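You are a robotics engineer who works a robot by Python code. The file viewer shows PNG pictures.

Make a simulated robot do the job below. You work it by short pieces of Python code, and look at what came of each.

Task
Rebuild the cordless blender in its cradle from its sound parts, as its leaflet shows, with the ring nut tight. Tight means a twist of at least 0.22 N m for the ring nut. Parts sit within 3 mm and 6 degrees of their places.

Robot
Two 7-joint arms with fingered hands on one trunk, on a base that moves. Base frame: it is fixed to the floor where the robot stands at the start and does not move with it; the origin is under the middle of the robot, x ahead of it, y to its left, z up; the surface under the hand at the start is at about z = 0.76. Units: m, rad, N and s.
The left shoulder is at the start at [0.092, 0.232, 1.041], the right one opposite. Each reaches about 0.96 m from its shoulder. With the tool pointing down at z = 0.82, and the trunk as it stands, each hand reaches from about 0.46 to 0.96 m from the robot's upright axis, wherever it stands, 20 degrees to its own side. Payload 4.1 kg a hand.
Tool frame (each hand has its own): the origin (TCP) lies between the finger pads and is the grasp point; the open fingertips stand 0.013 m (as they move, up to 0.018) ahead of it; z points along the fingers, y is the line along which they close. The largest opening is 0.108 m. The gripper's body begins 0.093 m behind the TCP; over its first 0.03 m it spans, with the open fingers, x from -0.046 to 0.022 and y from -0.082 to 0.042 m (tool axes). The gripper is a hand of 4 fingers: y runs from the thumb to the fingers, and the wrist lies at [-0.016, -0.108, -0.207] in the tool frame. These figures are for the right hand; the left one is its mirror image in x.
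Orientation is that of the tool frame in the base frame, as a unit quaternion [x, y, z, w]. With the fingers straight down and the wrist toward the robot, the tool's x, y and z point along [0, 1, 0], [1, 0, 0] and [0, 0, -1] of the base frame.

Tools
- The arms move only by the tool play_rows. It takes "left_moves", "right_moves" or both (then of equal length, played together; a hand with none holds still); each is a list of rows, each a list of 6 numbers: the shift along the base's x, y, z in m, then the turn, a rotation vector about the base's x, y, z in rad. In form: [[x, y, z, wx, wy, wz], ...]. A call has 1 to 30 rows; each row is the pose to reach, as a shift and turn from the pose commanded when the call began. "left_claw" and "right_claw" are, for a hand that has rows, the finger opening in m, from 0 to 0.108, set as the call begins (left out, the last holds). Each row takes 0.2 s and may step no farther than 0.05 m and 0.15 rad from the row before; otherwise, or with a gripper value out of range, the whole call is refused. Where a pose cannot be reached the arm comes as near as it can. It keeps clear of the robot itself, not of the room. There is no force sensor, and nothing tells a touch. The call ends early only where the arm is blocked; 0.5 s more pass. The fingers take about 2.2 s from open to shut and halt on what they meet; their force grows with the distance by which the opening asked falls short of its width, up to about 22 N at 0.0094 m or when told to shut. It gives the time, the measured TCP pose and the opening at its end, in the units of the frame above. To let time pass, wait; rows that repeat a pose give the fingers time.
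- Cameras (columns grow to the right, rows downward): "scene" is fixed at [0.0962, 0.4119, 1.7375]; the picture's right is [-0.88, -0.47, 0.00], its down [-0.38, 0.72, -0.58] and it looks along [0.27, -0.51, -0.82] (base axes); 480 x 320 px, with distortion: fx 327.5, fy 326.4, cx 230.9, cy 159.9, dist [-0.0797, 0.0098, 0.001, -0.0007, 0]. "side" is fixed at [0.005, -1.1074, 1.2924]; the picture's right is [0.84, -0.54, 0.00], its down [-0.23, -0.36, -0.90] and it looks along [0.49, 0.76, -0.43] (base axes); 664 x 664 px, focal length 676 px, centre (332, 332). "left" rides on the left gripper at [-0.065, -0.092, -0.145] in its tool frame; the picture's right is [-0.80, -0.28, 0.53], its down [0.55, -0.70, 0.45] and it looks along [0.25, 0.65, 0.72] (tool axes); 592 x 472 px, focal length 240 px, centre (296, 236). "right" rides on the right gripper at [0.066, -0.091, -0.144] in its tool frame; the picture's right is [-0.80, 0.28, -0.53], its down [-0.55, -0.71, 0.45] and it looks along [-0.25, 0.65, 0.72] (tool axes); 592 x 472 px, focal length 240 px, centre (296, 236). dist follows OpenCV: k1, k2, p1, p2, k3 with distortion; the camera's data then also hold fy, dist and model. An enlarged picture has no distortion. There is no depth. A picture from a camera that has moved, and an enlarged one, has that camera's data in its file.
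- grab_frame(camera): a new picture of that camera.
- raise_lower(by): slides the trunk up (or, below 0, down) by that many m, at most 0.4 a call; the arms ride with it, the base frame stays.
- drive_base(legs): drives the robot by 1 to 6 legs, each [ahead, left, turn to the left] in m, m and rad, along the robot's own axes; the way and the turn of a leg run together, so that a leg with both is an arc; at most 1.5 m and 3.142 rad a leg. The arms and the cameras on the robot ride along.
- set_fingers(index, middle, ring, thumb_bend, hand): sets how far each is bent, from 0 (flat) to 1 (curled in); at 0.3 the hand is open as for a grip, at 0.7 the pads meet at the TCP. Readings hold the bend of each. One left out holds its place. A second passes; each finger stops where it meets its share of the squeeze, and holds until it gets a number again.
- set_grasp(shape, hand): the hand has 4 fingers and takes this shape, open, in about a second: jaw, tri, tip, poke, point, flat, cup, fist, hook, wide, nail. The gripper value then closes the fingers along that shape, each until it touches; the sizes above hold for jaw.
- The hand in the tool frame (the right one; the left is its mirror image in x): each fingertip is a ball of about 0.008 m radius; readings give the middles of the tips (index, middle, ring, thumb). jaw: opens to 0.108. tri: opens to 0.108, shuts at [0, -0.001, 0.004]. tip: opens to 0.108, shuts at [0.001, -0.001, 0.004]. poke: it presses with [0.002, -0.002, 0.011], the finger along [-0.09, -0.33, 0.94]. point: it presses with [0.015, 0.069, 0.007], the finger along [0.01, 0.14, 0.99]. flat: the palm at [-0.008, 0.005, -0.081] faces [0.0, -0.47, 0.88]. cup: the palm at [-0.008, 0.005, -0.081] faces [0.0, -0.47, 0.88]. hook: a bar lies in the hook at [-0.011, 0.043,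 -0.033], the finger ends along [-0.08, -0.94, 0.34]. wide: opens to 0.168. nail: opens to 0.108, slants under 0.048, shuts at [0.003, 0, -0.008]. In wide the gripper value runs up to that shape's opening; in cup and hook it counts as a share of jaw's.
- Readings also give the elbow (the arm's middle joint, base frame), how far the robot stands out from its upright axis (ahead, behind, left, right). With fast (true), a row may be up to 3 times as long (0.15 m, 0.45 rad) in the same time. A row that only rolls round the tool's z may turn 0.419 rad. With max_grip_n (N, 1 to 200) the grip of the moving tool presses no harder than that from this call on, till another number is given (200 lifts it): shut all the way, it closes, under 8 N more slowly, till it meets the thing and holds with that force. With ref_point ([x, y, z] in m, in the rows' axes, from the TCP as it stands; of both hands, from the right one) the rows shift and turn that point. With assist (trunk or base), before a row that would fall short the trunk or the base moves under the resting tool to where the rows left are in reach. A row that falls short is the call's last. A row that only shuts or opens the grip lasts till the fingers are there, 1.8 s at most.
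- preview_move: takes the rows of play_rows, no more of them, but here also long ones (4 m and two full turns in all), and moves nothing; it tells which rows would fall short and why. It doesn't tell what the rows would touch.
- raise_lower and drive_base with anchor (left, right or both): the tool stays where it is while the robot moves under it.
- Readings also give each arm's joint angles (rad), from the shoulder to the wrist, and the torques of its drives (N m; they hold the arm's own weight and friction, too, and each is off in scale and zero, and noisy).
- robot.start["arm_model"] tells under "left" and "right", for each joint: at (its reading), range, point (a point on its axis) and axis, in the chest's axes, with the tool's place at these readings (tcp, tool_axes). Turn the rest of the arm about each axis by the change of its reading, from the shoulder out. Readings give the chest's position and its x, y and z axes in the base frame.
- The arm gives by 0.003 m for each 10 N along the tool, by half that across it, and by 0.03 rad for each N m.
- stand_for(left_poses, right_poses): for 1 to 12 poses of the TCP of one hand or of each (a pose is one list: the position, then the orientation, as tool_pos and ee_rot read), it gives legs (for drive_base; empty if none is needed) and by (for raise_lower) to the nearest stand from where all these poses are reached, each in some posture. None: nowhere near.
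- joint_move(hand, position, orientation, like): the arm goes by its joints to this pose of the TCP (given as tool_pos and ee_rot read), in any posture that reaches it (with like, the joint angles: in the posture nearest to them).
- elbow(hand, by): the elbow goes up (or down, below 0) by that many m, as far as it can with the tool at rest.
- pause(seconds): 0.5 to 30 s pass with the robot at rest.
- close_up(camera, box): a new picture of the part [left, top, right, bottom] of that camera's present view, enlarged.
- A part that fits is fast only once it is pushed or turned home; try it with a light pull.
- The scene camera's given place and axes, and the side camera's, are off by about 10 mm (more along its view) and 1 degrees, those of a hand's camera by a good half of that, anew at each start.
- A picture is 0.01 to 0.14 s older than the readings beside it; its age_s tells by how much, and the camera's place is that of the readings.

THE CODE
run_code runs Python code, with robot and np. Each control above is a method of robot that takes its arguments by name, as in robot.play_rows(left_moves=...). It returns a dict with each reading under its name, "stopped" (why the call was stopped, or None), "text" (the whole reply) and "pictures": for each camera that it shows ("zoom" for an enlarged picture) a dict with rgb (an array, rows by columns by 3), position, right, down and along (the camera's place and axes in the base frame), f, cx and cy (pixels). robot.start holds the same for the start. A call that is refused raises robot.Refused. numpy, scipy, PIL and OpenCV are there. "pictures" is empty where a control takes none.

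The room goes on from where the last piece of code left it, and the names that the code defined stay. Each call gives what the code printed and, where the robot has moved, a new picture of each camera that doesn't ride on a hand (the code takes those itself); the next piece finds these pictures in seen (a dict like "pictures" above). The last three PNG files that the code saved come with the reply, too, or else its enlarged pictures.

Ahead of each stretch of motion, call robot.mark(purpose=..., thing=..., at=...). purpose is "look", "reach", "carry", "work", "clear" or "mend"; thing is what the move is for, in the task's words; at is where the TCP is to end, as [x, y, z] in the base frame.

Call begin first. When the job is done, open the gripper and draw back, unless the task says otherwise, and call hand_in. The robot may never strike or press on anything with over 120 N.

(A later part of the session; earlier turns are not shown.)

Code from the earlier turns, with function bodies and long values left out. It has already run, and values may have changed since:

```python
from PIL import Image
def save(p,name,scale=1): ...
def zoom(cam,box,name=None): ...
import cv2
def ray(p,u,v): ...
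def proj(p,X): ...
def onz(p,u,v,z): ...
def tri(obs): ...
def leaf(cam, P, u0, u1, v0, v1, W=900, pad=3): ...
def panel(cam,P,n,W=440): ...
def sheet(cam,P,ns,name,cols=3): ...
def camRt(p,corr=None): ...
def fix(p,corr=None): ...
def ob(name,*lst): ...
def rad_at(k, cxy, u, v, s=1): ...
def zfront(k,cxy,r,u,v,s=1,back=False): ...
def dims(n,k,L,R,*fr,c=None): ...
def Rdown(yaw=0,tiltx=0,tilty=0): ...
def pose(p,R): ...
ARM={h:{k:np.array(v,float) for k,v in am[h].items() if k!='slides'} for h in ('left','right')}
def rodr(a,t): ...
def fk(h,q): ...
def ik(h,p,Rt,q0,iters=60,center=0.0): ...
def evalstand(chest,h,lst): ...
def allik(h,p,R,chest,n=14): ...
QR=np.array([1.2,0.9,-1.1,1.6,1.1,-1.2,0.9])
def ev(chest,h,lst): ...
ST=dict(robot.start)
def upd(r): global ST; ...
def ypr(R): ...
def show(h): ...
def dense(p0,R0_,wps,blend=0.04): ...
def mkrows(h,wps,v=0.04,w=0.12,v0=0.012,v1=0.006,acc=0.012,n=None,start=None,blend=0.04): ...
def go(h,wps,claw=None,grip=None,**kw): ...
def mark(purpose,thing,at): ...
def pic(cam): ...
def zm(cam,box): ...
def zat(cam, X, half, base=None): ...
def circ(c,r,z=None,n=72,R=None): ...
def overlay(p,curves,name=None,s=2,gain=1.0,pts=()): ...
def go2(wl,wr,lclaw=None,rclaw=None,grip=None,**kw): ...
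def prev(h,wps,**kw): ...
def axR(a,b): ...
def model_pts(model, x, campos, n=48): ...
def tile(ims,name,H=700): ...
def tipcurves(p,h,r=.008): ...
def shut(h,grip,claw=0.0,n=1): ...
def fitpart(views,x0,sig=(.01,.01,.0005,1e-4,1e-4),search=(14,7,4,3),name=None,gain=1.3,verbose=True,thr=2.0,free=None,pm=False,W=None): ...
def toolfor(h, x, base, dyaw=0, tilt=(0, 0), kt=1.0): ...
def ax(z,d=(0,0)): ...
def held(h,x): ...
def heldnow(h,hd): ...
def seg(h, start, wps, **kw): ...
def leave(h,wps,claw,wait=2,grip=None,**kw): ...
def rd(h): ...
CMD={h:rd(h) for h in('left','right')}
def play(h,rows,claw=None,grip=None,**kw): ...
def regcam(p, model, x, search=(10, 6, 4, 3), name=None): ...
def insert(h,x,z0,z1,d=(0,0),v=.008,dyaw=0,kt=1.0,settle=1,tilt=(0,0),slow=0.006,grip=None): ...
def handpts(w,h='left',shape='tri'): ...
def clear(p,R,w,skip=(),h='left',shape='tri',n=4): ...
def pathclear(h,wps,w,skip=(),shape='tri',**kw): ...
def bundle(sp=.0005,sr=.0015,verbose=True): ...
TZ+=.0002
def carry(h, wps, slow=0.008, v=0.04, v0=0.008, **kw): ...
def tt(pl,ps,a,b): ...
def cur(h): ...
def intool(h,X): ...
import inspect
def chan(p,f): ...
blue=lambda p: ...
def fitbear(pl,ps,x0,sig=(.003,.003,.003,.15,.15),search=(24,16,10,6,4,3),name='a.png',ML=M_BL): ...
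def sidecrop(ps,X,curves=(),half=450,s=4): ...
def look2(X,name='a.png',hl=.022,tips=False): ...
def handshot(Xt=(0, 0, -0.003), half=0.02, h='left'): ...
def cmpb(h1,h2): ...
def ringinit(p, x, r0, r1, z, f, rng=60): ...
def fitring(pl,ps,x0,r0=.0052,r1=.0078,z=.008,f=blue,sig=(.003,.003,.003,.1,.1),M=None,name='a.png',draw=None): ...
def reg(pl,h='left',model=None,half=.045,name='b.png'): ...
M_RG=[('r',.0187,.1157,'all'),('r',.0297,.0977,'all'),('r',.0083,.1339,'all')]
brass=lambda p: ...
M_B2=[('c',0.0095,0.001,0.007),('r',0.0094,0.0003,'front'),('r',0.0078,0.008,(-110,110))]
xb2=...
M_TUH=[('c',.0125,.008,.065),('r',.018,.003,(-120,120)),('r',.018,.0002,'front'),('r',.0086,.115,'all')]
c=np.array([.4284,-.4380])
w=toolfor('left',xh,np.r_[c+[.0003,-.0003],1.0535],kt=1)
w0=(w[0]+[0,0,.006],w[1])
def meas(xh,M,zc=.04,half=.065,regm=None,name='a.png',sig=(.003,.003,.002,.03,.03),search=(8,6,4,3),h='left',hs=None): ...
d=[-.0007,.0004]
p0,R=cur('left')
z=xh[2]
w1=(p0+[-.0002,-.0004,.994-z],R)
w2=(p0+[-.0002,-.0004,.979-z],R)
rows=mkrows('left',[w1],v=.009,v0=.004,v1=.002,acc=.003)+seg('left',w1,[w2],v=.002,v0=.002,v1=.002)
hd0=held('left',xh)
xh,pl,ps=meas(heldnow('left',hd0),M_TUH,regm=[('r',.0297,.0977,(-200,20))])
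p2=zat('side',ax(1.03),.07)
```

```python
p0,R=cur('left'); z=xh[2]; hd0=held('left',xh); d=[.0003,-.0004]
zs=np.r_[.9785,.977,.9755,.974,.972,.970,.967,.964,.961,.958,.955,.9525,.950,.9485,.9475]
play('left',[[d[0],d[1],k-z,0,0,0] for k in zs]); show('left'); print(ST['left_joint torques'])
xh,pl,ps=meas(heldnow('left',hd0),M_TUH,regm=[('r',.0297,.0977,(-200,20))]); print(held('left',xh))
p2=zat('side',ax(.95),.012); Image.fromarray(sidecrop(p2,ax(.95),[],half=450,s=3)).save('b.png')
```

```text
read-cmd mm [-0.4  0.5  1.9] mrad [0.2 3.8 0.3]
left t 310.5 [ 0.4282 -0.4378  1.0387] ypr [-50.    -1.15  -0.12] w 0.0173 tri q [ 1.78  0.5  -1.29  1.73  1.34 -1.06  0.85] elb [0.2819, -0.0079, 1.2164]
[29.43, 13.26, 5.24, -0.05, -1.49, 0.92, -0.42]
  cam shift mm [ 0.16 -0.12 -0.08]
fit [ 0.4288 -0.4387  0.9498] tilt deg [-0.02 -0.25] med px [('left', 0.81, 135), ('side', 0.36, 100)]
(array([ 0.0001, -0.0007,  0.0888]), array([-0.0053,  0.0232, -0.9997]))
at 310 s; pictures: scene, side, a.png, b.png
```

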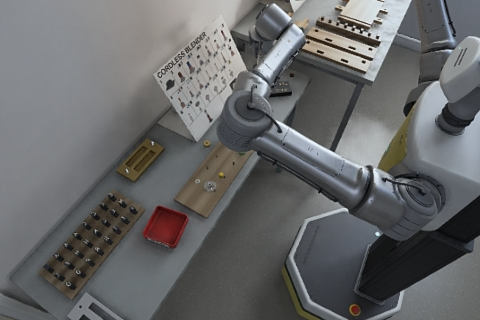

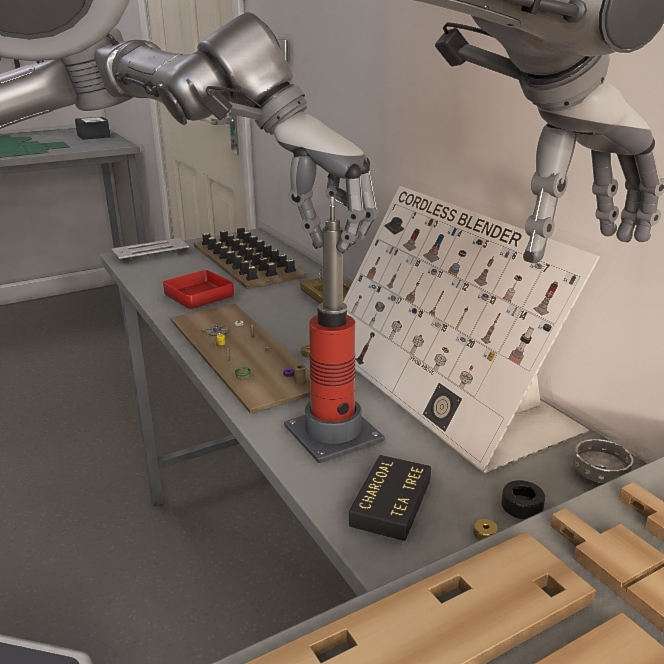

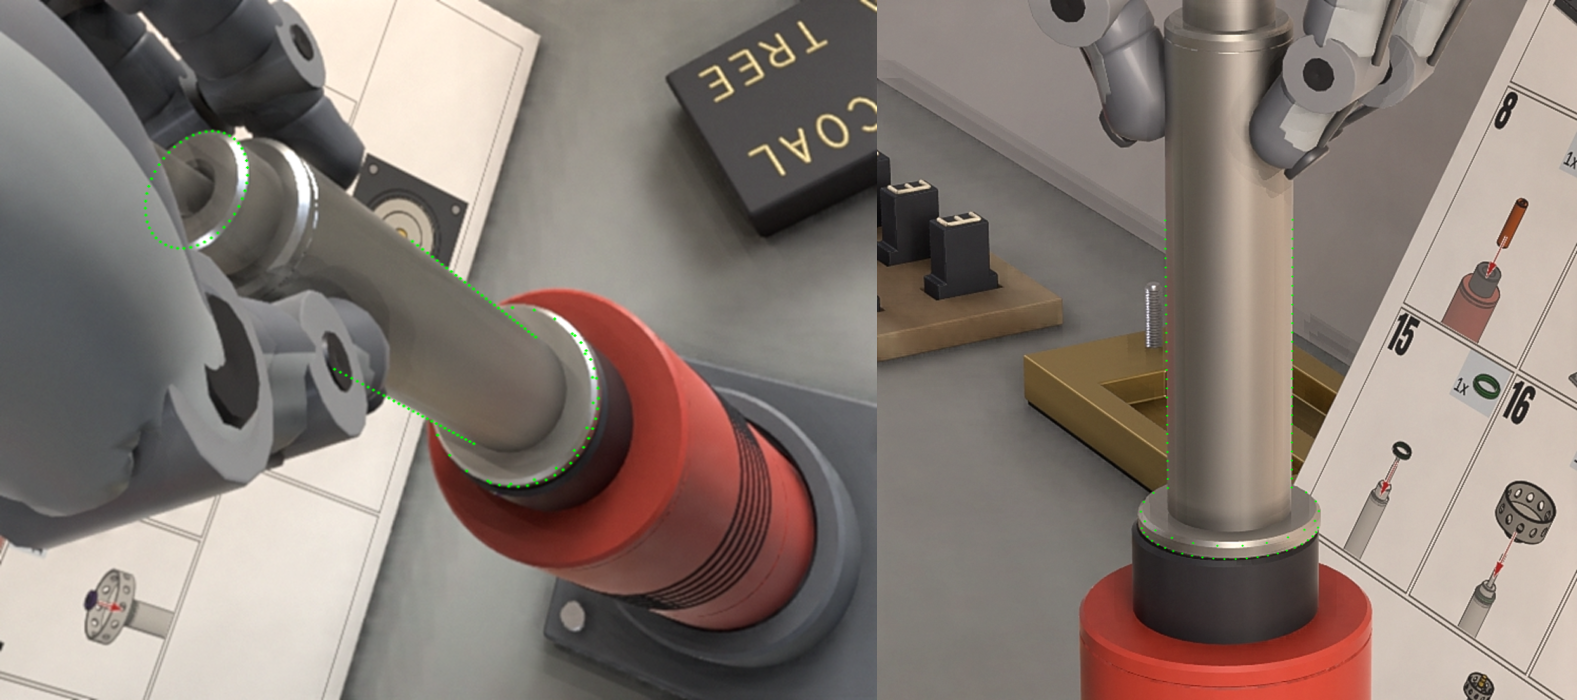

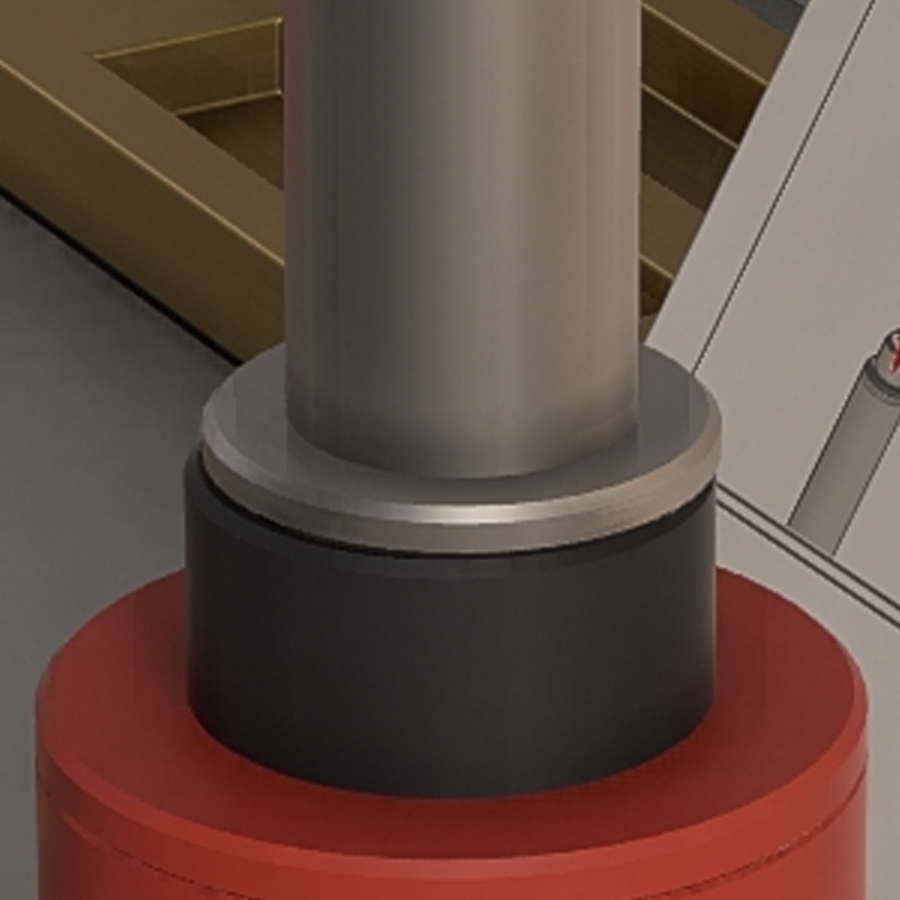

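```python
mark('work','tube',cur('left')[0]+[0,0,-.002])
play('left',[[-.0004,.0003,.0003,0,0,0],[-.0007,.0005,0,0,0,0],[-.0007,.0005,-.001,0,0,0],[-.0007,.0005,-.002,0,0,0]]); show('left'); print(ST['left_joint torques'])
xh,pl,ps=meas(np.r_[.4284,-.4382,.9495,0,0],M_TUH,regm=[('r',.0297,.0977,(-200,20))],name=None); print(held('left',xh))
p2=zat('side',ax(.95),.012); Image.fromarray(sidecrop(p2,ax(.95),[],half=450,s=3)).save('b.png')
pn1=zat('side',[.534,-.69,.772],.04); pn2=zat('right',[.534,-.69,.772],.05); tile([pn1['rgb'],pn2['rgb']],'a.png')
```

```text
read-cmd mm [-0.1 -1.2  4.3] mrad [-1.6  3.2  0.3]
left t 311.8 [ 0.4275 -0.4373  1.0367] ypr [-50.    -1.15  -0.12] w 0.0175 tri q [ 1.77  0.5  -1.29  1.73  1.33 -1.06  0.85] elb [0.2823, -0.0059, 1.2158]
[27.49, 11.06, 3.88, -0.35, -0.65, 0.47, -0.49]
  cam shift mm [-0.26 -0.65 -0.21]
fit [ 0.4283 -0.4388  0.9501] tilt deg [-0.17 -0.37] med px [('left', 0.98, 130), ('side', 0.22, 100)]
(array([-0.0001, -0.    ,  0.0866]), array([-0.0086,  0.0232, -0.9997]))
at 312 s; pictures: scene, side, b.png, a.png
```

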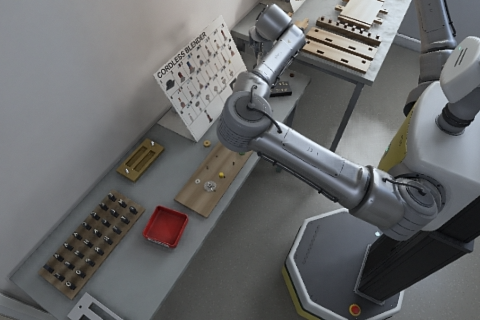

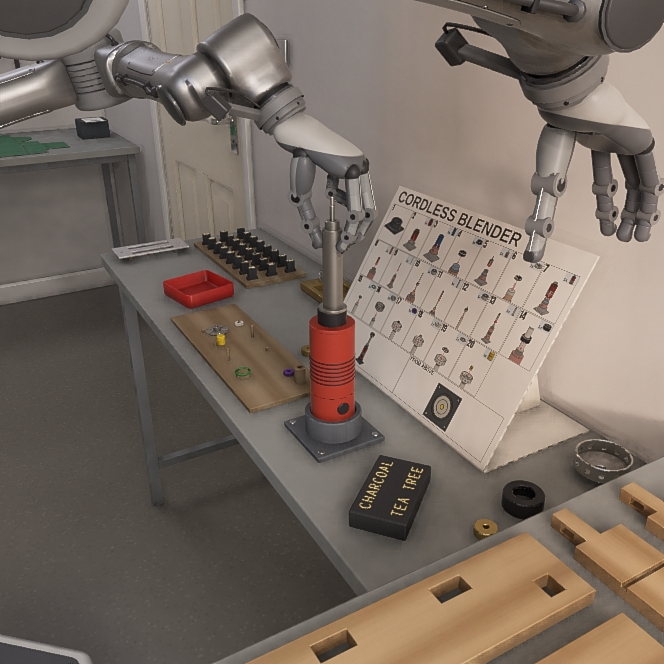

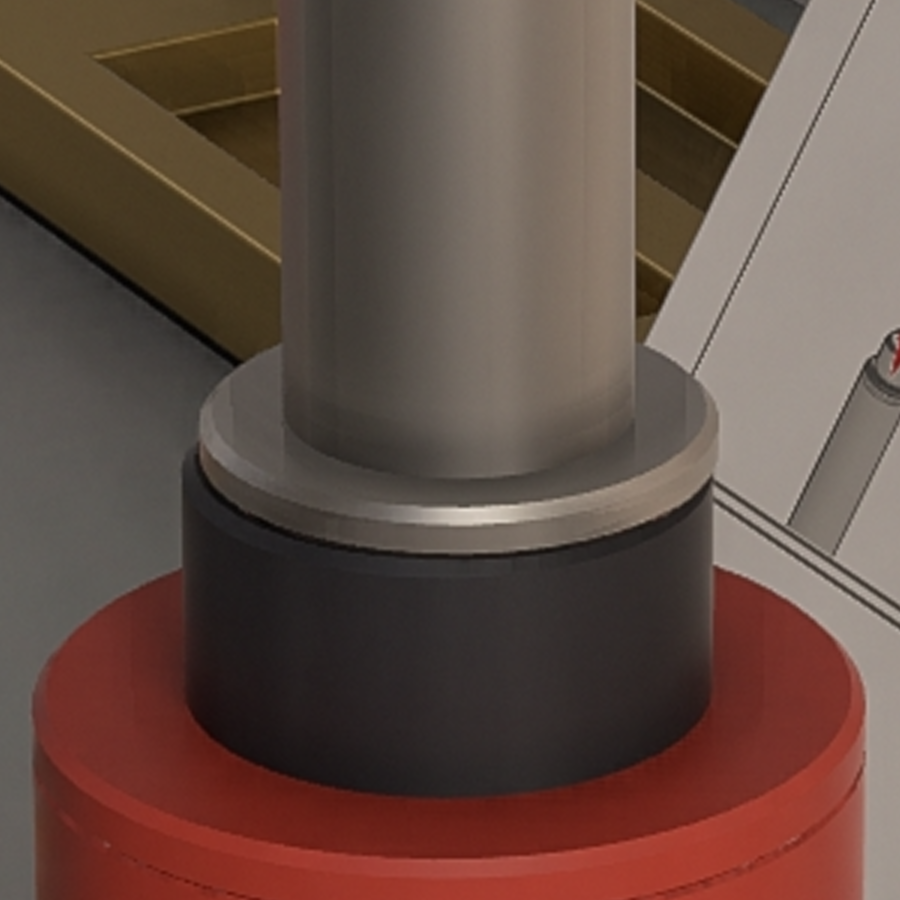

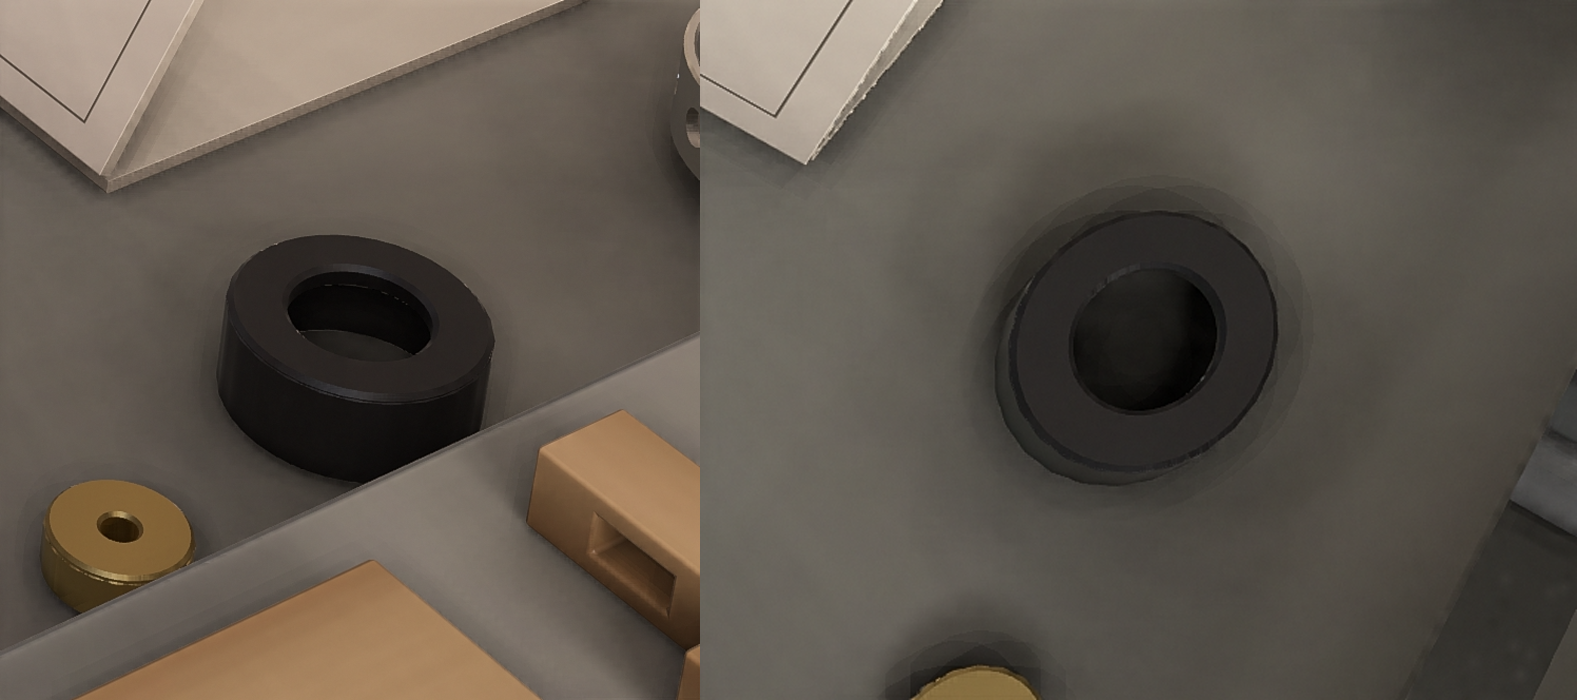

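```python
chest=np.array(ST['chest position']); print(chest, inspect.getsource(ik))
NUT=np.array([.5343,-.6905,TZ+.012])
for t in (20,28):
  print('tilt',t)
  for yaw in range(-80,141,20):
    R=Rdown(yaw,0,t); print(yaw,ev(chest,'right',[(NUT,R),(NUT+[0,0,.15],R),(ax(1.115),R),(ax(1.03),R),(ax(.947),R)]))
Pr=pic('right'); Ps=pic('side'); Pl=pic('left')
tile([cv2.resize(Pr['rgb'],None,fx=2,fy=2),cv2.resize(Pl['rgb'],None,fx=2,fy=2)],'a.png',H=944)
```

```text
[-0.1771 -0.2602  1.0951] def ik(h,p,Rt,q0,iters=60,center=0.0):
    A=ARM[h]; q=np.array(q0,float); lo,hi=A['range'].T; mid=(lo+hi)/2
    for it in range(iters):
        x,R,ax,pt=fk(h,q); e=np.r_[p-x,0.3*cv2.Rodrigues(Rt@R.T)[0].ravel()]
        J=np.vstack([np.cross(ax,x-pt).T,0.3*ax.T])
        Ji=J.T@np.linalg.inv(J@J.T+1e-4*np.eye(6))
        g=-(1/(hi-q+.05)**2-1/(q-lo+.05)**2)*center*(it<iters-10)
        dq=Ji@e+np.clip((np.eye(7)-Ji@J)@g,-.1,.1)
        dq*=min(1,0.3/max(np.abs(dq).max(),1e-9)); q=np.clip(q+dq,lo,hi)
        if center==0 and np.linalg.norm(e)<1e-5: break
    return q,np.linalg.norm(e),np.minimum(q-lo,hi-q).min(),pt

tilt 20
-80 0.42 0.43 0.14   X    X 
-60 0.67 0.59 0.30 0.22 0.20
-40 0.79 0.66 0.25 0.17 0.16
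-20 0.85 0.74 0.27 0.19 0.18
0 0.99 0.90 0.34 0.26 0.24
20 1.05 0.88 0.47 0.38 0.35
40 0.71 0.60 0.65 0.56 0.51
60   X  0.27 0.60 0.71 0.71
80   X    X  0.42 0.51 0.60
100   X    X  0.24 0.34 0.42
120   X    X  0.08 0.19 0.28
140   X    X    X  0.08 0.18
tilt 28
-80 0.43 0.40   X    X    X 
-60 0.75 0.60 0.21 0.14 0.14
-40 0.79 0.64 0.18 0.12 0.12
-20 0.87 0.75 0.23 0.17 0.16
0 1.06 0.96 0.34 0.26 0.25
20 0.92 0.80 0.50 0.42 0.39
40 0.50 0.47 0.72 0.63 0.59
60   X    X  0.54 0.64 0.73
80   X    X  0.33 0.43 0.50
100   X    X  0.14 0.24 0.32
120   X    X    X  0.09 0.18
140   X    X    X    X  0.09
at 312 s; pictures: none, as the robot has not moved
```

```python
Image.fromarray(cv2.resize(Pr['rgb'],None,fx=2,fy=2)).save('a.png')
E=[np.linspace([.2,y_,.85],[.85,y_,.85],14) for y_ in (-.76,-.78,-.80)]
overlay(Pr,[(e,i) for i,e in enumerate(E)],'a.png',s=2); overlay(Ps,[(e,i) for i,e in enumerate(E)],'b.png',s=1.6); overlay(Pl,[(e,i) for i,e in enumerate(E)],'c.png',s=2)
```

```text
at 312 s; pictures: a.png, b.png, c.png
```

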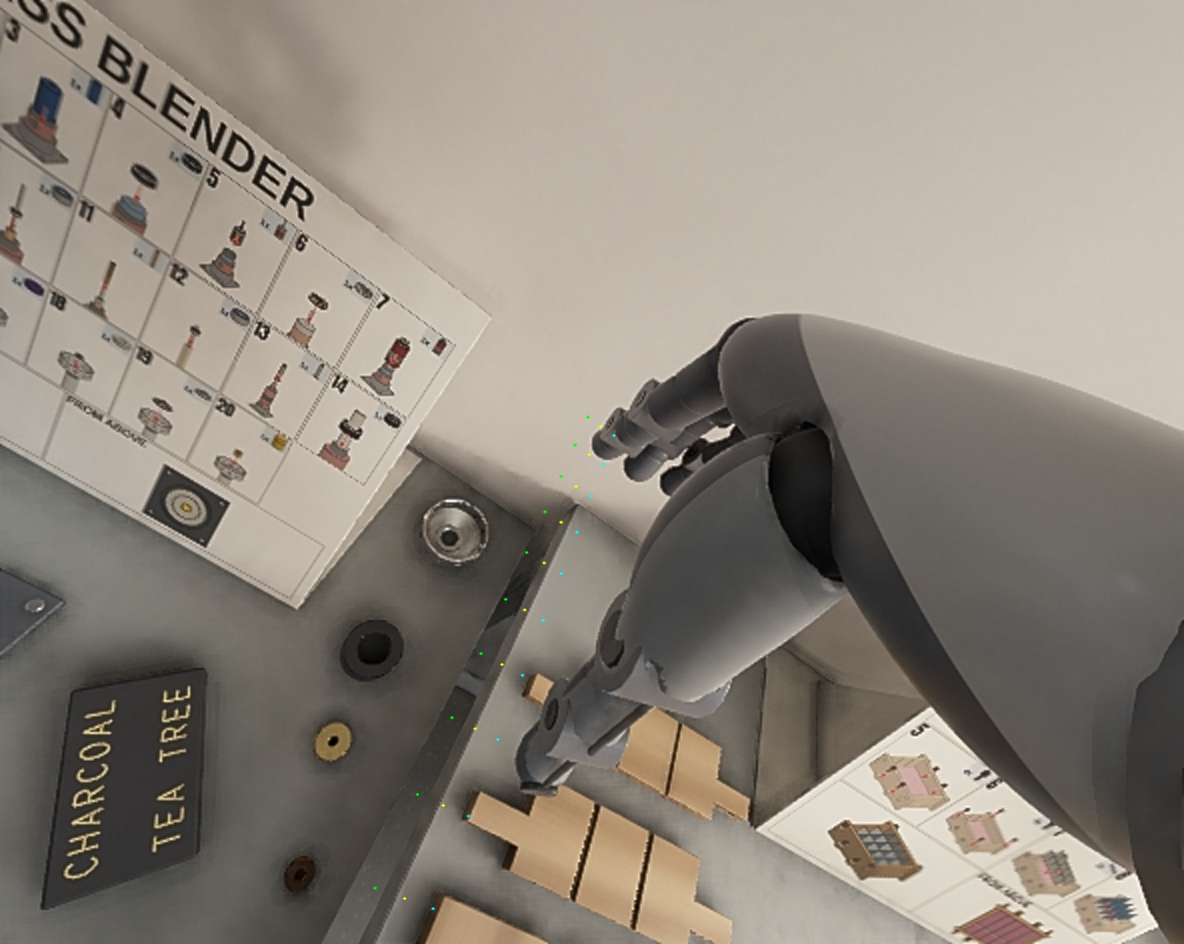

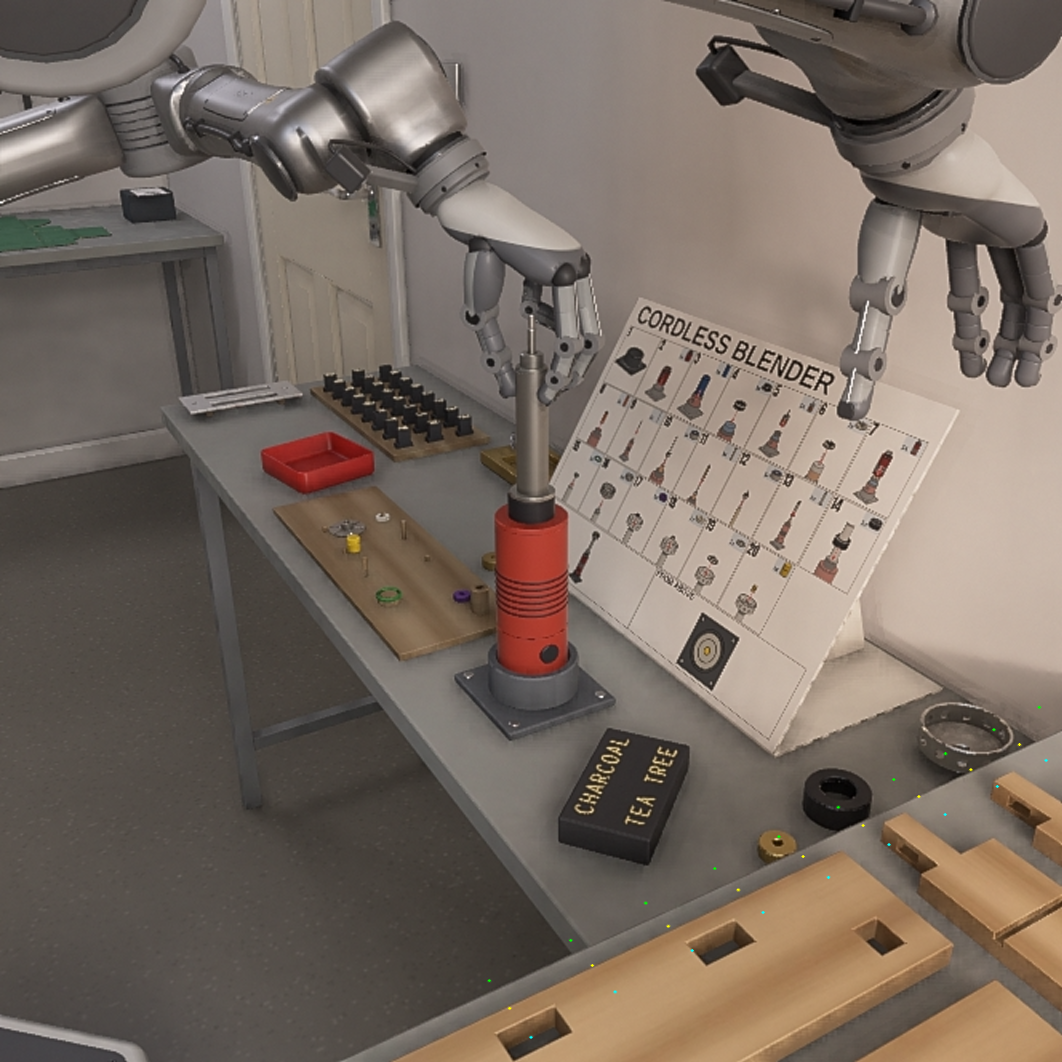

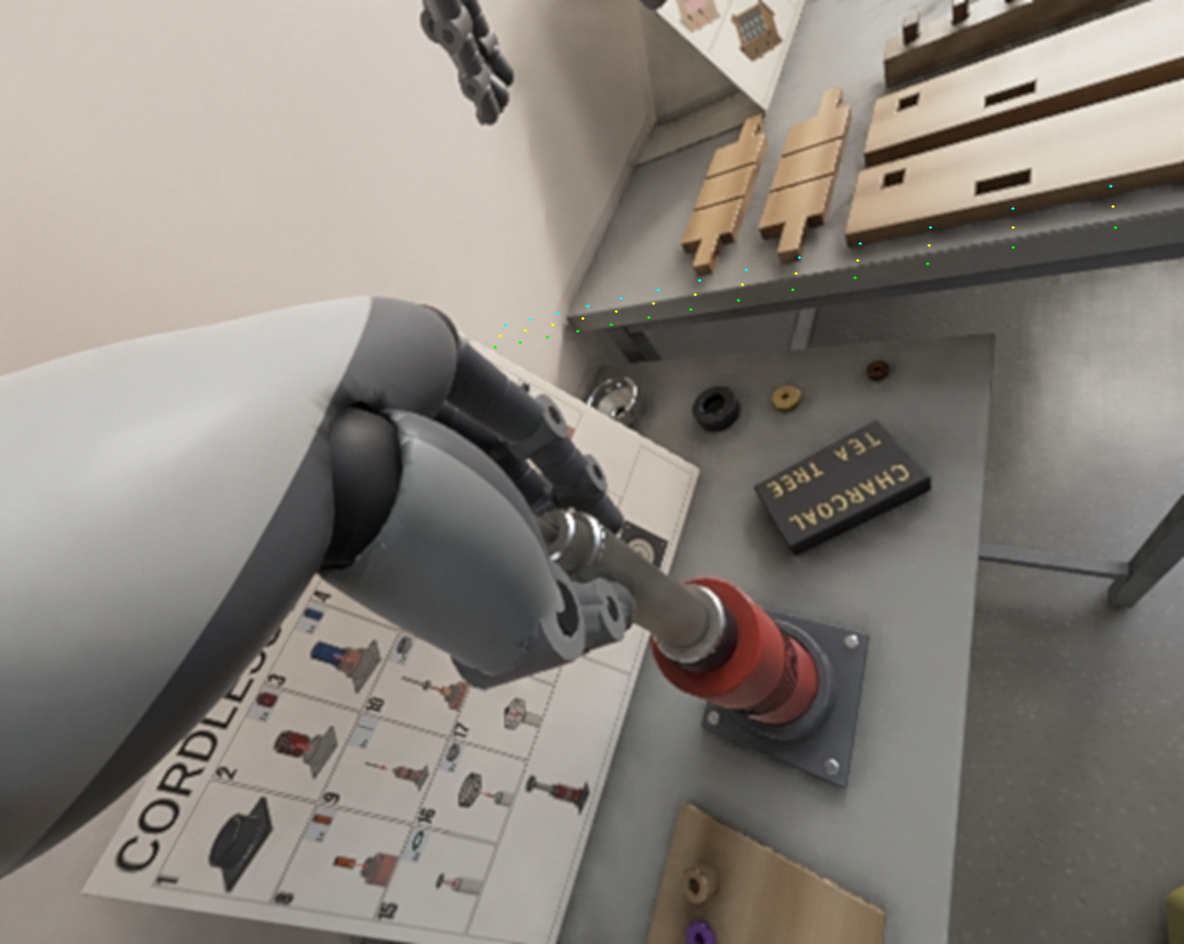

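```python
def clr2(p,R,w,h='right',shape='tip'):
    P=handpts(w,h,shape); X=P[:,:3]@R.T+p; r=P[:,3]
    def box(lo,hi):
        d=np.maximum(np.maximum(np.array(lo)-X,X-np.array(hi)),0); return (np.linalg.norm(d,axis=1)-r).min()
    def cyl(c,rr,zt): return (np.hypot(np.maximum(np.linalg.norm(X[:,:2]-c,axis=1)-rr,0),np.maximum(X[:,2]-zt,0))-r).min()
    # leaflet: slanted sheet and what lies behind it
    n=np.array([-.268,0,.135]); n/=np.linalg.norm(n); s=(X-[.555,0,TZ])@n
    lf=(np.sqrt(np.maximum(s,0)**2+np.maximum(-.626-X[:,1],0)**2+np.maximum(X[:,2]-1.035,0)**2)-r).min()
    o=dict(t2=box([0,-1.5,.82],[.8,-.778,.851]),wood=box([0,-1.5,.82],[.62,-.796,.868]),leaf=lf,brass=cyl([.4647,-.7014],.012,.772),soap=box([.37,-.655,.7],[.49,-.55,.787]),wall=(.755-X[:,0]-r).min(),guard=cyl([.664,-.70],.034,.79),nut=cyl(NUT[:2],.024,.781))
    return {k:round(v*1e3) for k,v in o.items()}
TTR=np.array([0,-.0003,.0035])
for t in (24,28):
  for yaw in range(-80,51,15):
    R=Rdown(yaw,0,t); print(t,yaw,clr2(NUT-R@TTR,R,.058))
# tube against the hand at the seat
for t in (22,25,28,31):
    R=Rdown(0,0,t); P=handpts(.044,'right','tip'); X=(P[:,:3]-TTR)@R.T+[0,0,.9465]
    out=[]
    for rr,zt in ((.0125,1.053),(.00885,1.064),(.003,1.094),(.03,.931)): out.append(round(1e3*(np.hypot(np.maximum(np.linalg.norm(X[:,:2],axis=1)-rr,0),np.maximum(X[:,2]-zt,0))-P[:,3]).min()))
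    print(t,out)
```

```text
24 -80 {'t2': 25, 'wood': 43, 'leaf': 34, 'brass': 28, 'soap': 11, 'wall': 198, 'guard': 76, 'nut': 5}
24 -65 {'t2': 19, 'wood': 37, 'leaf': 43, 'brass': 31, 'soap': 2, 'wall': 189, 'guard': 66, 'nut': 5}
24 -50 {'t2': 7, 'wood': 24, 'leaf': 52, 'brass': 30, 'soap': -1, 'wall': 179, 'guard': 57, 'nut': 5}
24 -35 {'t2': -1, 'wood': 16, 'leaf': 61, 'brass': 20, 'soap': 7, 'wall': 171, 'guard': 47, 'nut': 5}
24 -20 {'t2': -4, 'wood': 13, 'leaf': 61, 'brass': 12, 'soap': 18, 'wall': 164, 'guard': 41, 'nut': 5}
24 -5 {'t2': -3, 'wood': 10, 'leaf': 51, 'brass': 8, 'soap': 28, 'wall': 159, 'guard': 39, 'nut': 5}
24 10 {'t2': -1, 'wood': -1, 'leaf': 42, 'brass': 10, 'soap': 38, 'wall': 158, 'guard': 40, 'nut': 5}
24 25 {'t2': 0, 'wood': -6, 'leaf': 32, 'brass': 17, 'soap': 47, 'wall': 152, 'guard': 46, 'nut': 5}
24 40 {'t2': 3, 'wood': -6, 'leaf': 23, 'brass': 25, 'soap': 56, 'wall': 140, 'guard': 40, 'nut': 5}
28 -80 {'t2': 24, 'wood': 42, 'leaf': 34, 'brass': 25, 'soap': 9, 'wall': 198, 'guard': 76, 'nut': 5}
28 -65 {'t2': 16, 'wood': 34, 'leaf': 43, 'brass': 27, 'soap': 0, 'wall': 190, 'guard': 67, 'nut': 5}
28 -50 {'t2': 3, 'wood': 21, 'leaf': 52, 'brass': 28, 'soap': -1, 'wall': 180, 'guard': 58, 'nut': 5}
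28 -35 {'t2': -6, 'wood': 12, 'leaf': 61, 'brass': 18, 'soap': 8, 'wall': 172, 'guard': 48, 'nut': 5}
28 -20 {'t2': -10, 'wood': 8, 'leaf': 62, 'brass': 11, 'soap': 18, 'wall': 165, 'guard': 42, 'nut': 5}
28 -5 {'t2': -10, 'wood': 2, 'leaf': 52, 'brass': 8, 'soap': 28, 'wall': 160, 'guard': 39, 'nut': 5}
28 10 {'t2': -9, 'wood': -10, 'leaf': 42, 'brass': 10, 'soap': 37, 'wall': 157, 'guard': 40, 'nut': 5}
28 25 {'t2': -7, 'wood': -13, 'leaf': 33, 'brass': 17, 'soap': 47, 'wall': 149, 'guard': 44, 'nut': 5}
28 40 {'t2': -5, 'wood': -13, 'leaf': 24, 'brass': 25, 'soap': 56, 'wall': 136, 'guard': 37, 'nut': 5}
22 [4, 7, 13, 5]
25 [6, 10, 16, 5]
28 [8, 12, 18, 5]
31 [9, 13, 19, 5]
at 312 s; pictures: none, as the robot has not moved
```

```python
def onz(p,u,v,z):
    q=fix(p); d=q['along']+q['right']*(u-q['cx'])/q['f']+q['down']*(v-q['cy'])/q['f']; return q['position']+d*(z-q['position'][2])/d[2]
for a,b in zip([(608,729),(690,747),(649,838),(558,812)],[(75,690),(205,670),(196,850),(44,905)]):
    print(tri([(fix(Ps),a[0]/1.6,a[1]/1.6),(fix(Pr),b[0]/2,b[1]/2)]))
print(ARM['right']['range'], ST['right_joint angles'] if 'right_joint angles' in ST else [k for k in ST if k.startswith('right')])
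CMD['right']=rd('right')
R=Rdown(-75,0,24)
r=robot.preview_move(right_moves=mkrows('right',[(NUT+[0,0,.16],R),(NUT,R)])); print(r['text'])
```

```text
(array([ 0.4345, -0.5405,  0.7815]), [array([0., 0.]), array([-0.,  0.])])
(array([ 0.4724, -0.5951,  0.7832]), [array([-0.4, -0.1]), array([ 0.5, -0.2])])
(array([ 0.3835, -0.6596,  0.7826]), [array([0., 0.]), array([-0.,  0.])])
(array([ 0.3435, -0.6074,  0.7861]), [array([0.6, 0.2]), array([-0.9,  0.4])])
[[-1.1519  2.9671]
 [-0.4014  2.5656]
 [-2.5656  2.5656]
 [ 0.0349  2.5133]
 [-2.8623  2.8623]
 [-2.0071  2.0071]
 [-3.002   3.002 ]] [-0.778, 2.553, 0.384, 1.157, -0.471, 0.745, 2.906]
right hand would fall short: row 2, 3, 4, 5, 6, 7, 8, 9, 10, 11, 12, 13, 14, 15, 16, 17, 18, 19 (row 2: joint 2, 7 at its end (1 is at the shoulder); short by 0.006 m and 0.052 rad; another posture of the arm reaches the last pose; with assist the robot looks for a place from which the rows are in reach)
right fingertips at the last pose, as now bent (base frame): [[0.559, -0.748, 0.774], [0.543, -0.754, 0.766], [0.525, -0.758, 0.763], [0.513, -0.634, 0.769]]
at 312 s; pictures: scene, side
```

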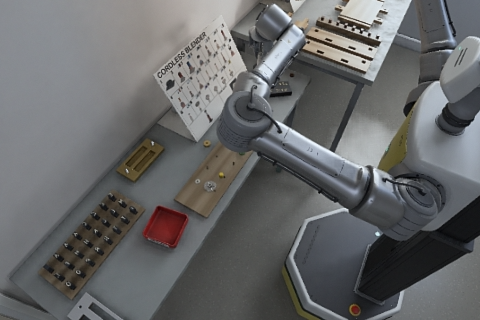

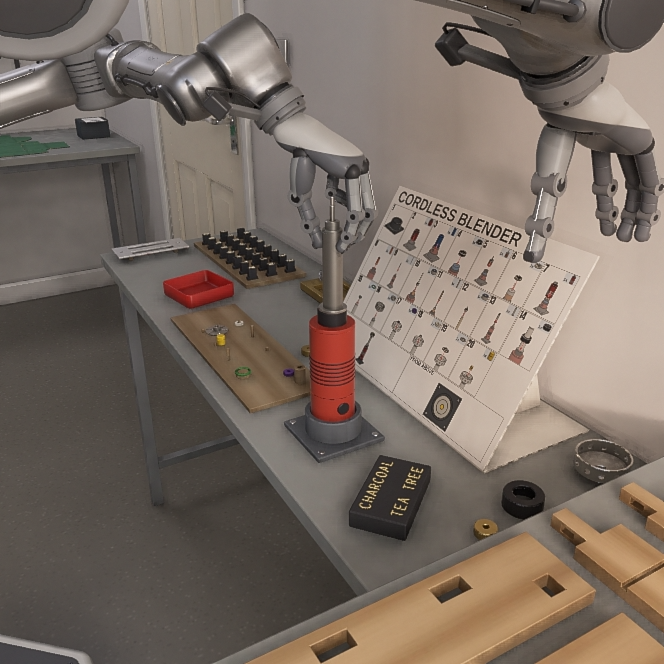

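```python
q0=np.array(ST['right_joint angles']); chest=np.array(ST['chest position'])
def jsim(pT,RT,like=QR,verbose=True):
    q1,e,m,_=ik('right',pT-chest,RT,like,center=0.03,iters=60); print('target q',np.round(q1,2),e,round(m,2))
    for s in np.linspace(0,1,11):
        x_,R_,ax_,pt_=fk('right',q0+(q1-q0)*s); x_=x_+chest; pt_=pt_+chest
        a=pT-cur('right')[0]; d=x_-cur('right')[0]; dev=np.linalg.norm(d-a*np.clip(d@a/(a@a),0,1))
        if verbose: print(round(s,1),'tcp',np.round(x_,2),'z',np.round(R_[:,2],2),'elb',np.round(pt_[3],2),'wr',np.round(pt_[5],2),'dev',round(dev,2))
    return q1
R=Rdown(-65,0,25)
q1=jsim(np.array([.50,-.69,1.0]),R)
print(robot.stand_for.__doc__)
```

```text
target q [ 1.13  1.43 -1.05  2.03  0.9  -1.48  2.19] 2.3551386880256624e-16 0.48
0.0 tcp [ 0.51 -0.72  1.11] z [ 0.01 -0.   -1.  ] elb [ 0.07 -0.73  1.34] wr [ 0.4  -0.73  1.31] dev 0.01
0.1 tcp [ 0.52 -0.76  1.18] z [ 0.29  0.07 -0.96] elb [ 0.02 -0.75  1.35] wr [ 0.35 -0.78  1.34] dev 0.09
0.2 tcp [ 0.51 -0.81  1.24] z [ 0.53  0.12 -0.84] elb [-0.02 -0.78  1.34] wr [ 0.31 -0.82  1.35] dev 0.16
0.3 tcp [ 0.5  -0.86  1.27] z [ 0.71  0.12 -0.7 ] elb [-0.06 -0.81  1.32] wr [ 0.27 -0.86  1.34] dev 0.22
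0.4 tcp [ 0.48 -0.91  1.27] z [ 0.82  0.09 -0.57] elb [-0.08 -0.83  1.29] wr [ 0.25 -0.88  1.31] dev 0.26
0.5 tcp [ 0.48 -0.94  1.25] z [ 0.87  0.05 -0.49] elb [-0.08 -0.85  1.25] wr [ 0.25 -0.89  1.28] dev 0.27
0.6 tcp [ 0.48 -0.95  1.2 ] z [ 0.87  0.03 -0.49] elb [-0.07 -0.86  1.21] wr [ 0.27 -0.87  1.24] dev 0.26
0.7 tcp [ 0.5  -0.92  1.14] z [ 0.83  0.05 -0.56] elb [-0.05 -0.87  1.18] wr [ 0.29 -0.84  1.21] dev 0.21
0.8 tcp [ 0.51 -0.86  1.08] z [ 0.74  0.11 -0.67] elb [-0.01 -0.87  1.16] wr [ 0.32 -0.79  1.19] dev 0.15
0.9 tcp [ 0.52 -0.78  1.03] z [ 0.59  0.17 -0.79] elb [ 0.04 -0.85  1.14] wr [ 0.35 -0.72  1.18] dev 0.08
1.0 tcp [ 0.5  -0.69  1.  ] z [ 0.38  0.18 -0.91] elb [ 0.08 -0.83  1.15] wr [ 0.36 -0.64  1.18] dev 0.0
None
at 312 s; pictures: none, as the robot has not moved
```

```python
def selfmotion(h,q,sgn,n=200,step=.04):
    A=ARM[h]; lo,hi=A['range'].T; q=np.array(q,float); p,Rt,_,_=fk(h,q); out=[]; prevn=None
    for i in range(n):
        x_,R_,a_,pt_=fk(h,q); J=np.vstack([np.cross(a_,x_-pt_).T,a_.T]); nv=np.linalg.svd(J)[2][-1]
        if prevn is None: nv*=sgn*np.sign(nv[0])
        elif nv@prevn<0: nv=-nv
        prevn=nv; q=q+nv*step
        for k in range(3):
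            x_,R_,a_,pt_=fk(h,q); J=np.vstack([np.cross(a_,x_-pt_).T,a_.T]); q=q+np.linalg.pinv(J)@np.r_[p-x_,cv2.Rodrigues(Rt@R_.T)[0].ravel()]
        out.append((q.copy(),pt_[3]+chest,np.minimum(q-lo,hi-q)))
    return out
for sg in (1,-1):
    o=selfmotion('right',q0,sg,n=130)
    for q,e,m in o[::10]: print(sg,np.round(q,2),np.round(e,2),round(m.min(),2),m.argmin()+1)
```

```text
1 [-0.77  2.56  0.36  1.16 -0.45  0.74  2.89] [ 0.07 -0.72  1.34] 0.0 2
1 [-0.7   2.65  0.15  1.22 -0.18  0.67  2.74] [ 0.07 -0.7   1.36] -0.08 2
1 [-0.65  2.74 -0.03  1.29  0.1   0.63  2.56] [ 0.08 -0.67  1.38] -0.17 2
1 [-0.64  2.84 -0.18  1.35  0.39  0.61  2.36] [ 0.09 -0.64  1.39] -0.28 2
1 [-0.64  2.96 -0.31  1.41  0.68  0.64  2.17] [ 0.1  -0.6   1.39] -0.39 2
1 [-0.68  3.09 -0.45  1.45  0.97  0.73  2.  ] [ 0.12 -0.56  1.39] -0.52 2
1 [-0.75  3.23 -0.62  1.47  1.23  0.87  1.88] [ 0.15 -0.51  1.37] -0.66 2
1 [-0.87  3.37 -0.82  1.48  1.46  1.06  1.82] [ 0.18 -0.48  1.34] -0.8 2
1 [-1.01  3.47 -1.03  1.47  1.66  1.26  1.82] [ 0.2  -0.45  1.29] -0.9 2
1 [-1.18  3.53 -1.26  1.46  1.86  1.45  1.86] [ 0.23 -0.45  1.24] -0.97 2
1 [-1.36  3.55 -1.49  1.44  2.05  1.63  1.94] [ 0.24 -0.46  1.19] -0.99 2
1 [-1.53  3.53 -1.72  1.42  2.27  1.78  2.04] [ 0.25 -0.48  1.14] -0.96 2
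1 [-1.68  3.47 -1.93  1.38  2.5   1.89  2.18] [ 0.25 -0.52  1.1 ] -0.9 2
-1 [-0.79  2.55  0.41  1.15 -0.5   0.75  2.92] [ 0.07 -0.73  1.34] 0.02 2
-1 [-0.9   2.48  0.67  1.11 -0.73  0.84  3.03] [ 0.07 -0.75  1.32] -0.03 7
-1 [-1.04  2.43  0.95  1.07 -0.93  0.92  3.1 ] [ 0.07 -0.76  1.29] -0.1 7
-1 [-1.2   2.4   1.25  1.05 -1.12  1.01  3.16] [ 0.08 -0.77  1.27] -0.15 7
-1 [-1.38  2.39  1.55  1.03 -1.29  1.1   3.19] [ 0.08 -0.78  1.25] -0.22 1
-1 [-1.55  2.41  1.86  1.03 -1.45  1.19  3.2 ] [ 0.09 -0.79  1.22] -0.4 1
-1 [-1.71  2.45  2.17  1.03 -1.62  1.29  3.21] [ 0.1  -0.79  1.2 ] -0.56 1
-1 [-1.85  2.51  2.47  1.04 -1.8   1.39  3.2 ] [ 0.11 -0.78  1.17] -0.7 1
-1 [-1.96  2.6   2.76  1.06 -2.    1.51  3.16] [ 0.12 -0.78  1.14] -0.8 1
-1 [-2.02  2.71  3.04  1.09 -2.21  1.64  3.1 ] [ 0.14 -0.76  1.11] -0.87 1
-1 [-2.05  2.84  3.29  1.12 -2.45  1.76  3.  ] [ 0.16 -0.73  1.08] -0.89 1
-1 [-2.03  2.98  3.51  1.17 -2.7   1.86  2.88] [ 0.19 -0.7   1.06] -0.95 3
-1 [-1.99  3.11  3.72  1.22 -2.95  1.93  2.73] [ 0.21 -0.66  1.05] -1.16 3
at 312 s; pictures: none, as the robot has not moved
```

```python
def dev(q1,pT):
    a=pT-cur('right')[0]; D=[];Z=[];X=[]
    for s in np.linspace(0,1,21):
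        x_=fk('right',q0+(q1-q0)*s)[0]+chest; d=x_-cur('right')[0]; D.append(np.linalg.norm(d-a*np.clip(d@a/(a@a),0,1))); X.append(x_)
    X=np.array(X); return round(max(D),3),np.round(X[np.argmax(D)],2),np.round(X.max(0),2),np.round(X.min(0),2)
for pT in (np.array([.52,-.69,.97]),np.array([.53,-.69,.90])):
    q1=ik('right',pT-chest,R,QR,center=0.03,iters=60)[0]; print(pT)
    for sg in (1,-1):
        for q,e,m in selfmotion('right',q1,sg,n=70)[::8]:
            if m.min()>0: print(sg,np.round(q,2),np.round(e,2),round(m.min(),2),dev(q,pT))
```

```text
[ 0.52 -0.69  0.97]
1 [ 1.08  1.37 -1.05  1.97  0.84 -1.45  2.18] [ 0.1  -0.83  1.12] 0.55 (np.float64(0.279), array([ 0.48, -0.96,  1.23]), array([ 0.53, -0.69,  1.26]), array([ 0.48, -0.97,  0.97]))
1 [ 1.25  1.42 -1.29  1.98  0.87 -1.36  2.26] [ 0.1  -0.83  1.16] 0.54 (np.float64(0.276), array([ 0.47, -0.96,  1.22]), array([ 0.53, -0.69,  1.26]), array([ 0.47, -0.97,  0.97]))
1 [ 1.43  1.45 -1.53  1.98  0.9  -1.28  2.32] [ 0.1  -0.82  1.19] 0.53 (np.float64(0.276), array([ 0.46, -0.96,  1.23]), array([ 0.54, -0.69,  1.25]), array([ 0.46, -0.97,  0.97]))
1 [ 1.61  1.45 -1.77  1.98  0.92 -1.19  2.38] [ 0.1  -0.81  1.22] 0.53 (np.float64(0.278), array([ 0.46, -0.96,  1.22]), array([ 0.54, -0.69,  1.25]), array([ 0.46, -0.97,  0.97]))
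1 [ 1.8   1.43 -2.01  1.98  0.94 -1.11  2.44] [ 0.1  -0.8   1.25] 0.53 (np.float64(0.277), array([ 0.45, -0.97,  1.2 ]), array([ 0.54, -0.69,  1.24]), array([ 0.45, -0.97,  0.97]))
1 [ 1.97  1.39 -2.25  1.98  0.95 -1.01  2.51] [ 0.1  -0.78  1.28] 0.32 (np.float64(0.274), array([ 0.44, -0.96,  1.2 ]), array([ 0.55, -0.69,  1.23]), array([ 0.44, -0.97,  0.97]))
1 [ 2.12  1.32 -2.48  1.98  0.96 -0.9   2.59] [ 0.11 -0.76  1.31] 0.09 (np.float64(0.269), array([ 0.44, -0.97,  1.17]), array([ 0.56, -0.69,  1.22]), array([ 0.44, -0.97,  0.95]))
-1 [ 1.04  1.35 -0.99  1.96  0.82 -1.47  2.16] [ 0.1  -0.83  1.11] 0.53 (np.float64(0.28), array([ 0.48, -0.96,  1.23]), array([ 0.53, -0.69,  1.26]), array([ 0.48, -0.97,  0.97]))
-1 [ 0.9   1.26 -0.77  1.95  0.76 -1.58  2.07] [ 0.11 -0.82  1.07] 0.43 (np.float64(0.287), array([ 0.48, -0.97,  1.23]), array([ 0.53, -0.69,  1.27]), array([ 0.48, -0.98,  0.97]))
-1 [ 0.79  1.14 -0.57  1.93  0.67 -1.68  1.95] [ 0.12 -0.81  1.02] 0.32 (np.float64(0.301), array([ 0.47, -0.98,  1.23]), array([ 0.52, -0.69,  1.27]), array([ 0.47, -0.99,  0.97]))
-1 [ 0.73  0.99 -0.39  1.9   0.54 -1.79  1.81] [ 0.13 -0.78  0.98] 0.22 (np.float64(0.318), array([ 0.46, -1.  ,  1.23]), array([ 0.52, -0.69,  1.27]), array([ 0.46, -1.01,  0.97]))
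-1 [ 0.7   0.83 -0.24  1.87  0.39 -1.86  1.65] [ 0.14 -0.75  0.93] 0.14 (np.float64(0.339), array([ 0.45, -1.02,  1.23]), array([ 0.52, -0.69,  1.28]), array([ 0.45, -1.03,  0.97]))
-1 [ 0.71  0.68 -0.11  1.84  0.23 -1.91  1.48] [ 0.16 -0.7   0.9 ] 0.09 (np.float64(0.36), array([ 0.44, -1.05,  1.2 ]), array([ 0.52, -0.69,  1.28]), array([ 0.44, -1.05,  0.97]))
-1 [ 0.73  0.53  0.02  1.81  0.06 -1.93  1.3 ] [ 0.18 -0.66  0.88] 0.07 (np.float64(0.382), array([ 0.42, -1.07,  1.21]), array([ 0.52, -0.69,  1.29]), array([ 0.42, -1.07,  0.97]))
-1 [ 0.77  0.39  0.15  1.77 -0.11 -1.92  1.12] [ 0.19 -0.61  0.87] 0.09 (np.float64(0.403), array([ 0.4 , -1.09,  1.21]), array([ 0.52, -0.69,  1.3 ]), array([ 0.4 , -1.09,  0.97]))
-1 [ 0.82  0.25  0.29  1.74 -0.28 -1.88  0.95] [ 0.21 -0.56  0.87] 0.13 (np.float64(0.424), array([ 0.38, -1.1 ,  1.23]), array([ 0.52, -0.69,  1.31]), array([ 0.38, -1.1 ,  0.97]))
[ 0.53 -0.69  0.9 ]
1 [ 0.88  1.25 -0.93  1.9   0.67 -1.43  2.17] [ 0.11 -0.82  1.06] 0.57 (np.float64(0.279), array([ 0.48, -0.98,  1.18]), array([ 0.53, -0.69,  1.23]), array([ 0.48, -0.99,  0.9 ]))
1 [ 1.03  1.32 -1.17  1.92  0.72 -1.34  2.27] [ 0.11 -0.82  1.1 ] 0.6 (np.float64(0.274), array([ 0.47, -0.98,  1.17]), array([ 0.54, -0.69,  1.23]), array([ 0.47, -0.98,  0.9 ]))
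1 [ 1.2   1.37 -1.4   1.92  0.76 -1.26  2.35] [ 0.11 -0.82  1.14] 0.59 (np.float64(0.272), array([ 0.47, -0.98,  1.17]), array([ 0.54, -0.69,  1.22]), array([ 0.47, -0.98,  0.9 ]))
1 [ 1.38  1.38 -1.64  1.93  0.78 -1.18  2.43] [ 0.11 -0.81  1.17] 0.57 (np.float64(0.272), array([ 0.46, -0.98,  1.15]), array([ 0.54, -0.69,  1.22]), array([ 0.46, -0.98,  0.9 ]))
1 [ 1.55  1.38 -1.88  1.93  0.79 -1.09  2.51] [ 0.12 -0.8   1.2 ] 0.49 (np.float64(0.273), array([ 0.45, -0.98,  1.16]), array([ 0.54, -0.69,  1.22]), array([ 0.45, -0.98,  0.9 ]))
1 [ 1.72  1.35 -2.12  1.93  0.8  -1.    2.59] [ 0.13 -0.79  1.23] 0.41 (np.float64(0.273), array([ 0.45, -0.98,  1.14]), array([ 0.55, -0.69,  1.21]), array([ 0.44, -0.98,  0.9 ]))
1 [ 1.88  1.29 -2.36  1.92  0.8  -0.9   2.69] [ 0.13 -0.77  1.26] 0.21 (np.float64(0.272), array([ 0.44, -0.97,  1.14]), array([ 0.55, -0.69,  1.2 ]), array([ 0.44, -0.98,  0.89]))
-1 [ 0.85  1.23 -0.88  1.9   0.66 -1.46  2.14] [ 0.11 -0.82  1.05] 0.55 (np.float64(0.281), array([ 0.48, -0.98,  1.18]), array([ 0.53, -0.69,  1.23]), array([ 0.48, -0.99,  0.9 ]))
-1 [ 0.73  1.12 -0.67  1.88  0.58 -1.55  2.02] [ 0.11 -0.81  1.  ] 0.45 (np.float64(0.293), array([ 0.47, -1.  ,  1.16]), array([ 0.53, -0.69,  1.23]), array([ 0.47, -1.  ,  0.9 ]))
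-1 [ 0.65  0.98 -0.48  1.86  0.47 -1.64  1.87] [ 0.11 -0.78  0.95] 0.36 (np.float64(0.311), array([ 0.46, -1.02,  1.16]), array([ 0.53, -0.69,  1.24]), array([ 0.46, -1.02,  0.9 ]))
-1 [ 0.61  0.82 -0.32  1.83  0.34 -1.72  1.71] [ 0.12 -0.75  0.91] 0.29 (np.float64(0.331), array([ 0.45, -1.04,  1.15]), array([ 0.53, -0.69,  1.24]), array([ 0.45, -1.04,  0.9 ]))
-1 [ 0.6   0.66 -0.17  1.8   0.19 -1.76  1.53] [ 0.13 -0.7   0.87] 0.24 (np.float64(0.352), array([ 0.44, -1.06,  1.15]), array([ 0.53, -0.69,  1.25]), array([ 0.44, -1.06,  0.9 ]))
-1 [ 0.62  0.51 -0.03  1.77  0.04 -1.78  1.36] [ 0.15 -0.66  0.85] 0.23 (np.float64(0.373), array([ 0.42, -1.07,  1.16]), array([ 0.53, -0.69,  1.25]), array([ 0.42, -1.07,  0.9 ]))
-1 [ 0.65  0.36  0.12  1.74 -0.12 -1.77  1.18] [ 0.16 -0.6   0.84] 0.24 (np.float64(0.393), array([ 0.41, -1.09,  1.16]), array([ 0.53, -0.69,  1.26]), array([ 0.41, -1.09,  0.9 ]))
-1 [ 0.71  0.21  0.27  1.71 -0.28 -1.73  1.01] [ 0.18 -0.55  0.84] 0.27 (np.float64(0.414), array([ 0.39, -1.1 ,  1.18]), array([ 0.53, -0.69,  1.28]), array([ 0.39, -1.11,  0.9 ]))
-1 [ 0.78  0.08  0.44  1.68 -0.43 -1.67  0.85] [ 0.19 -0.5   0.85] 0.34 (np.float64(0.436), array([ 0.37, -1.12,  1.2 ]), array([ 0.53, -0.69,  1.3 ]), array([ 0.37, -1.12,  0.9 ]))
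at 312 s; pictures: none, as the robot has not moved
```

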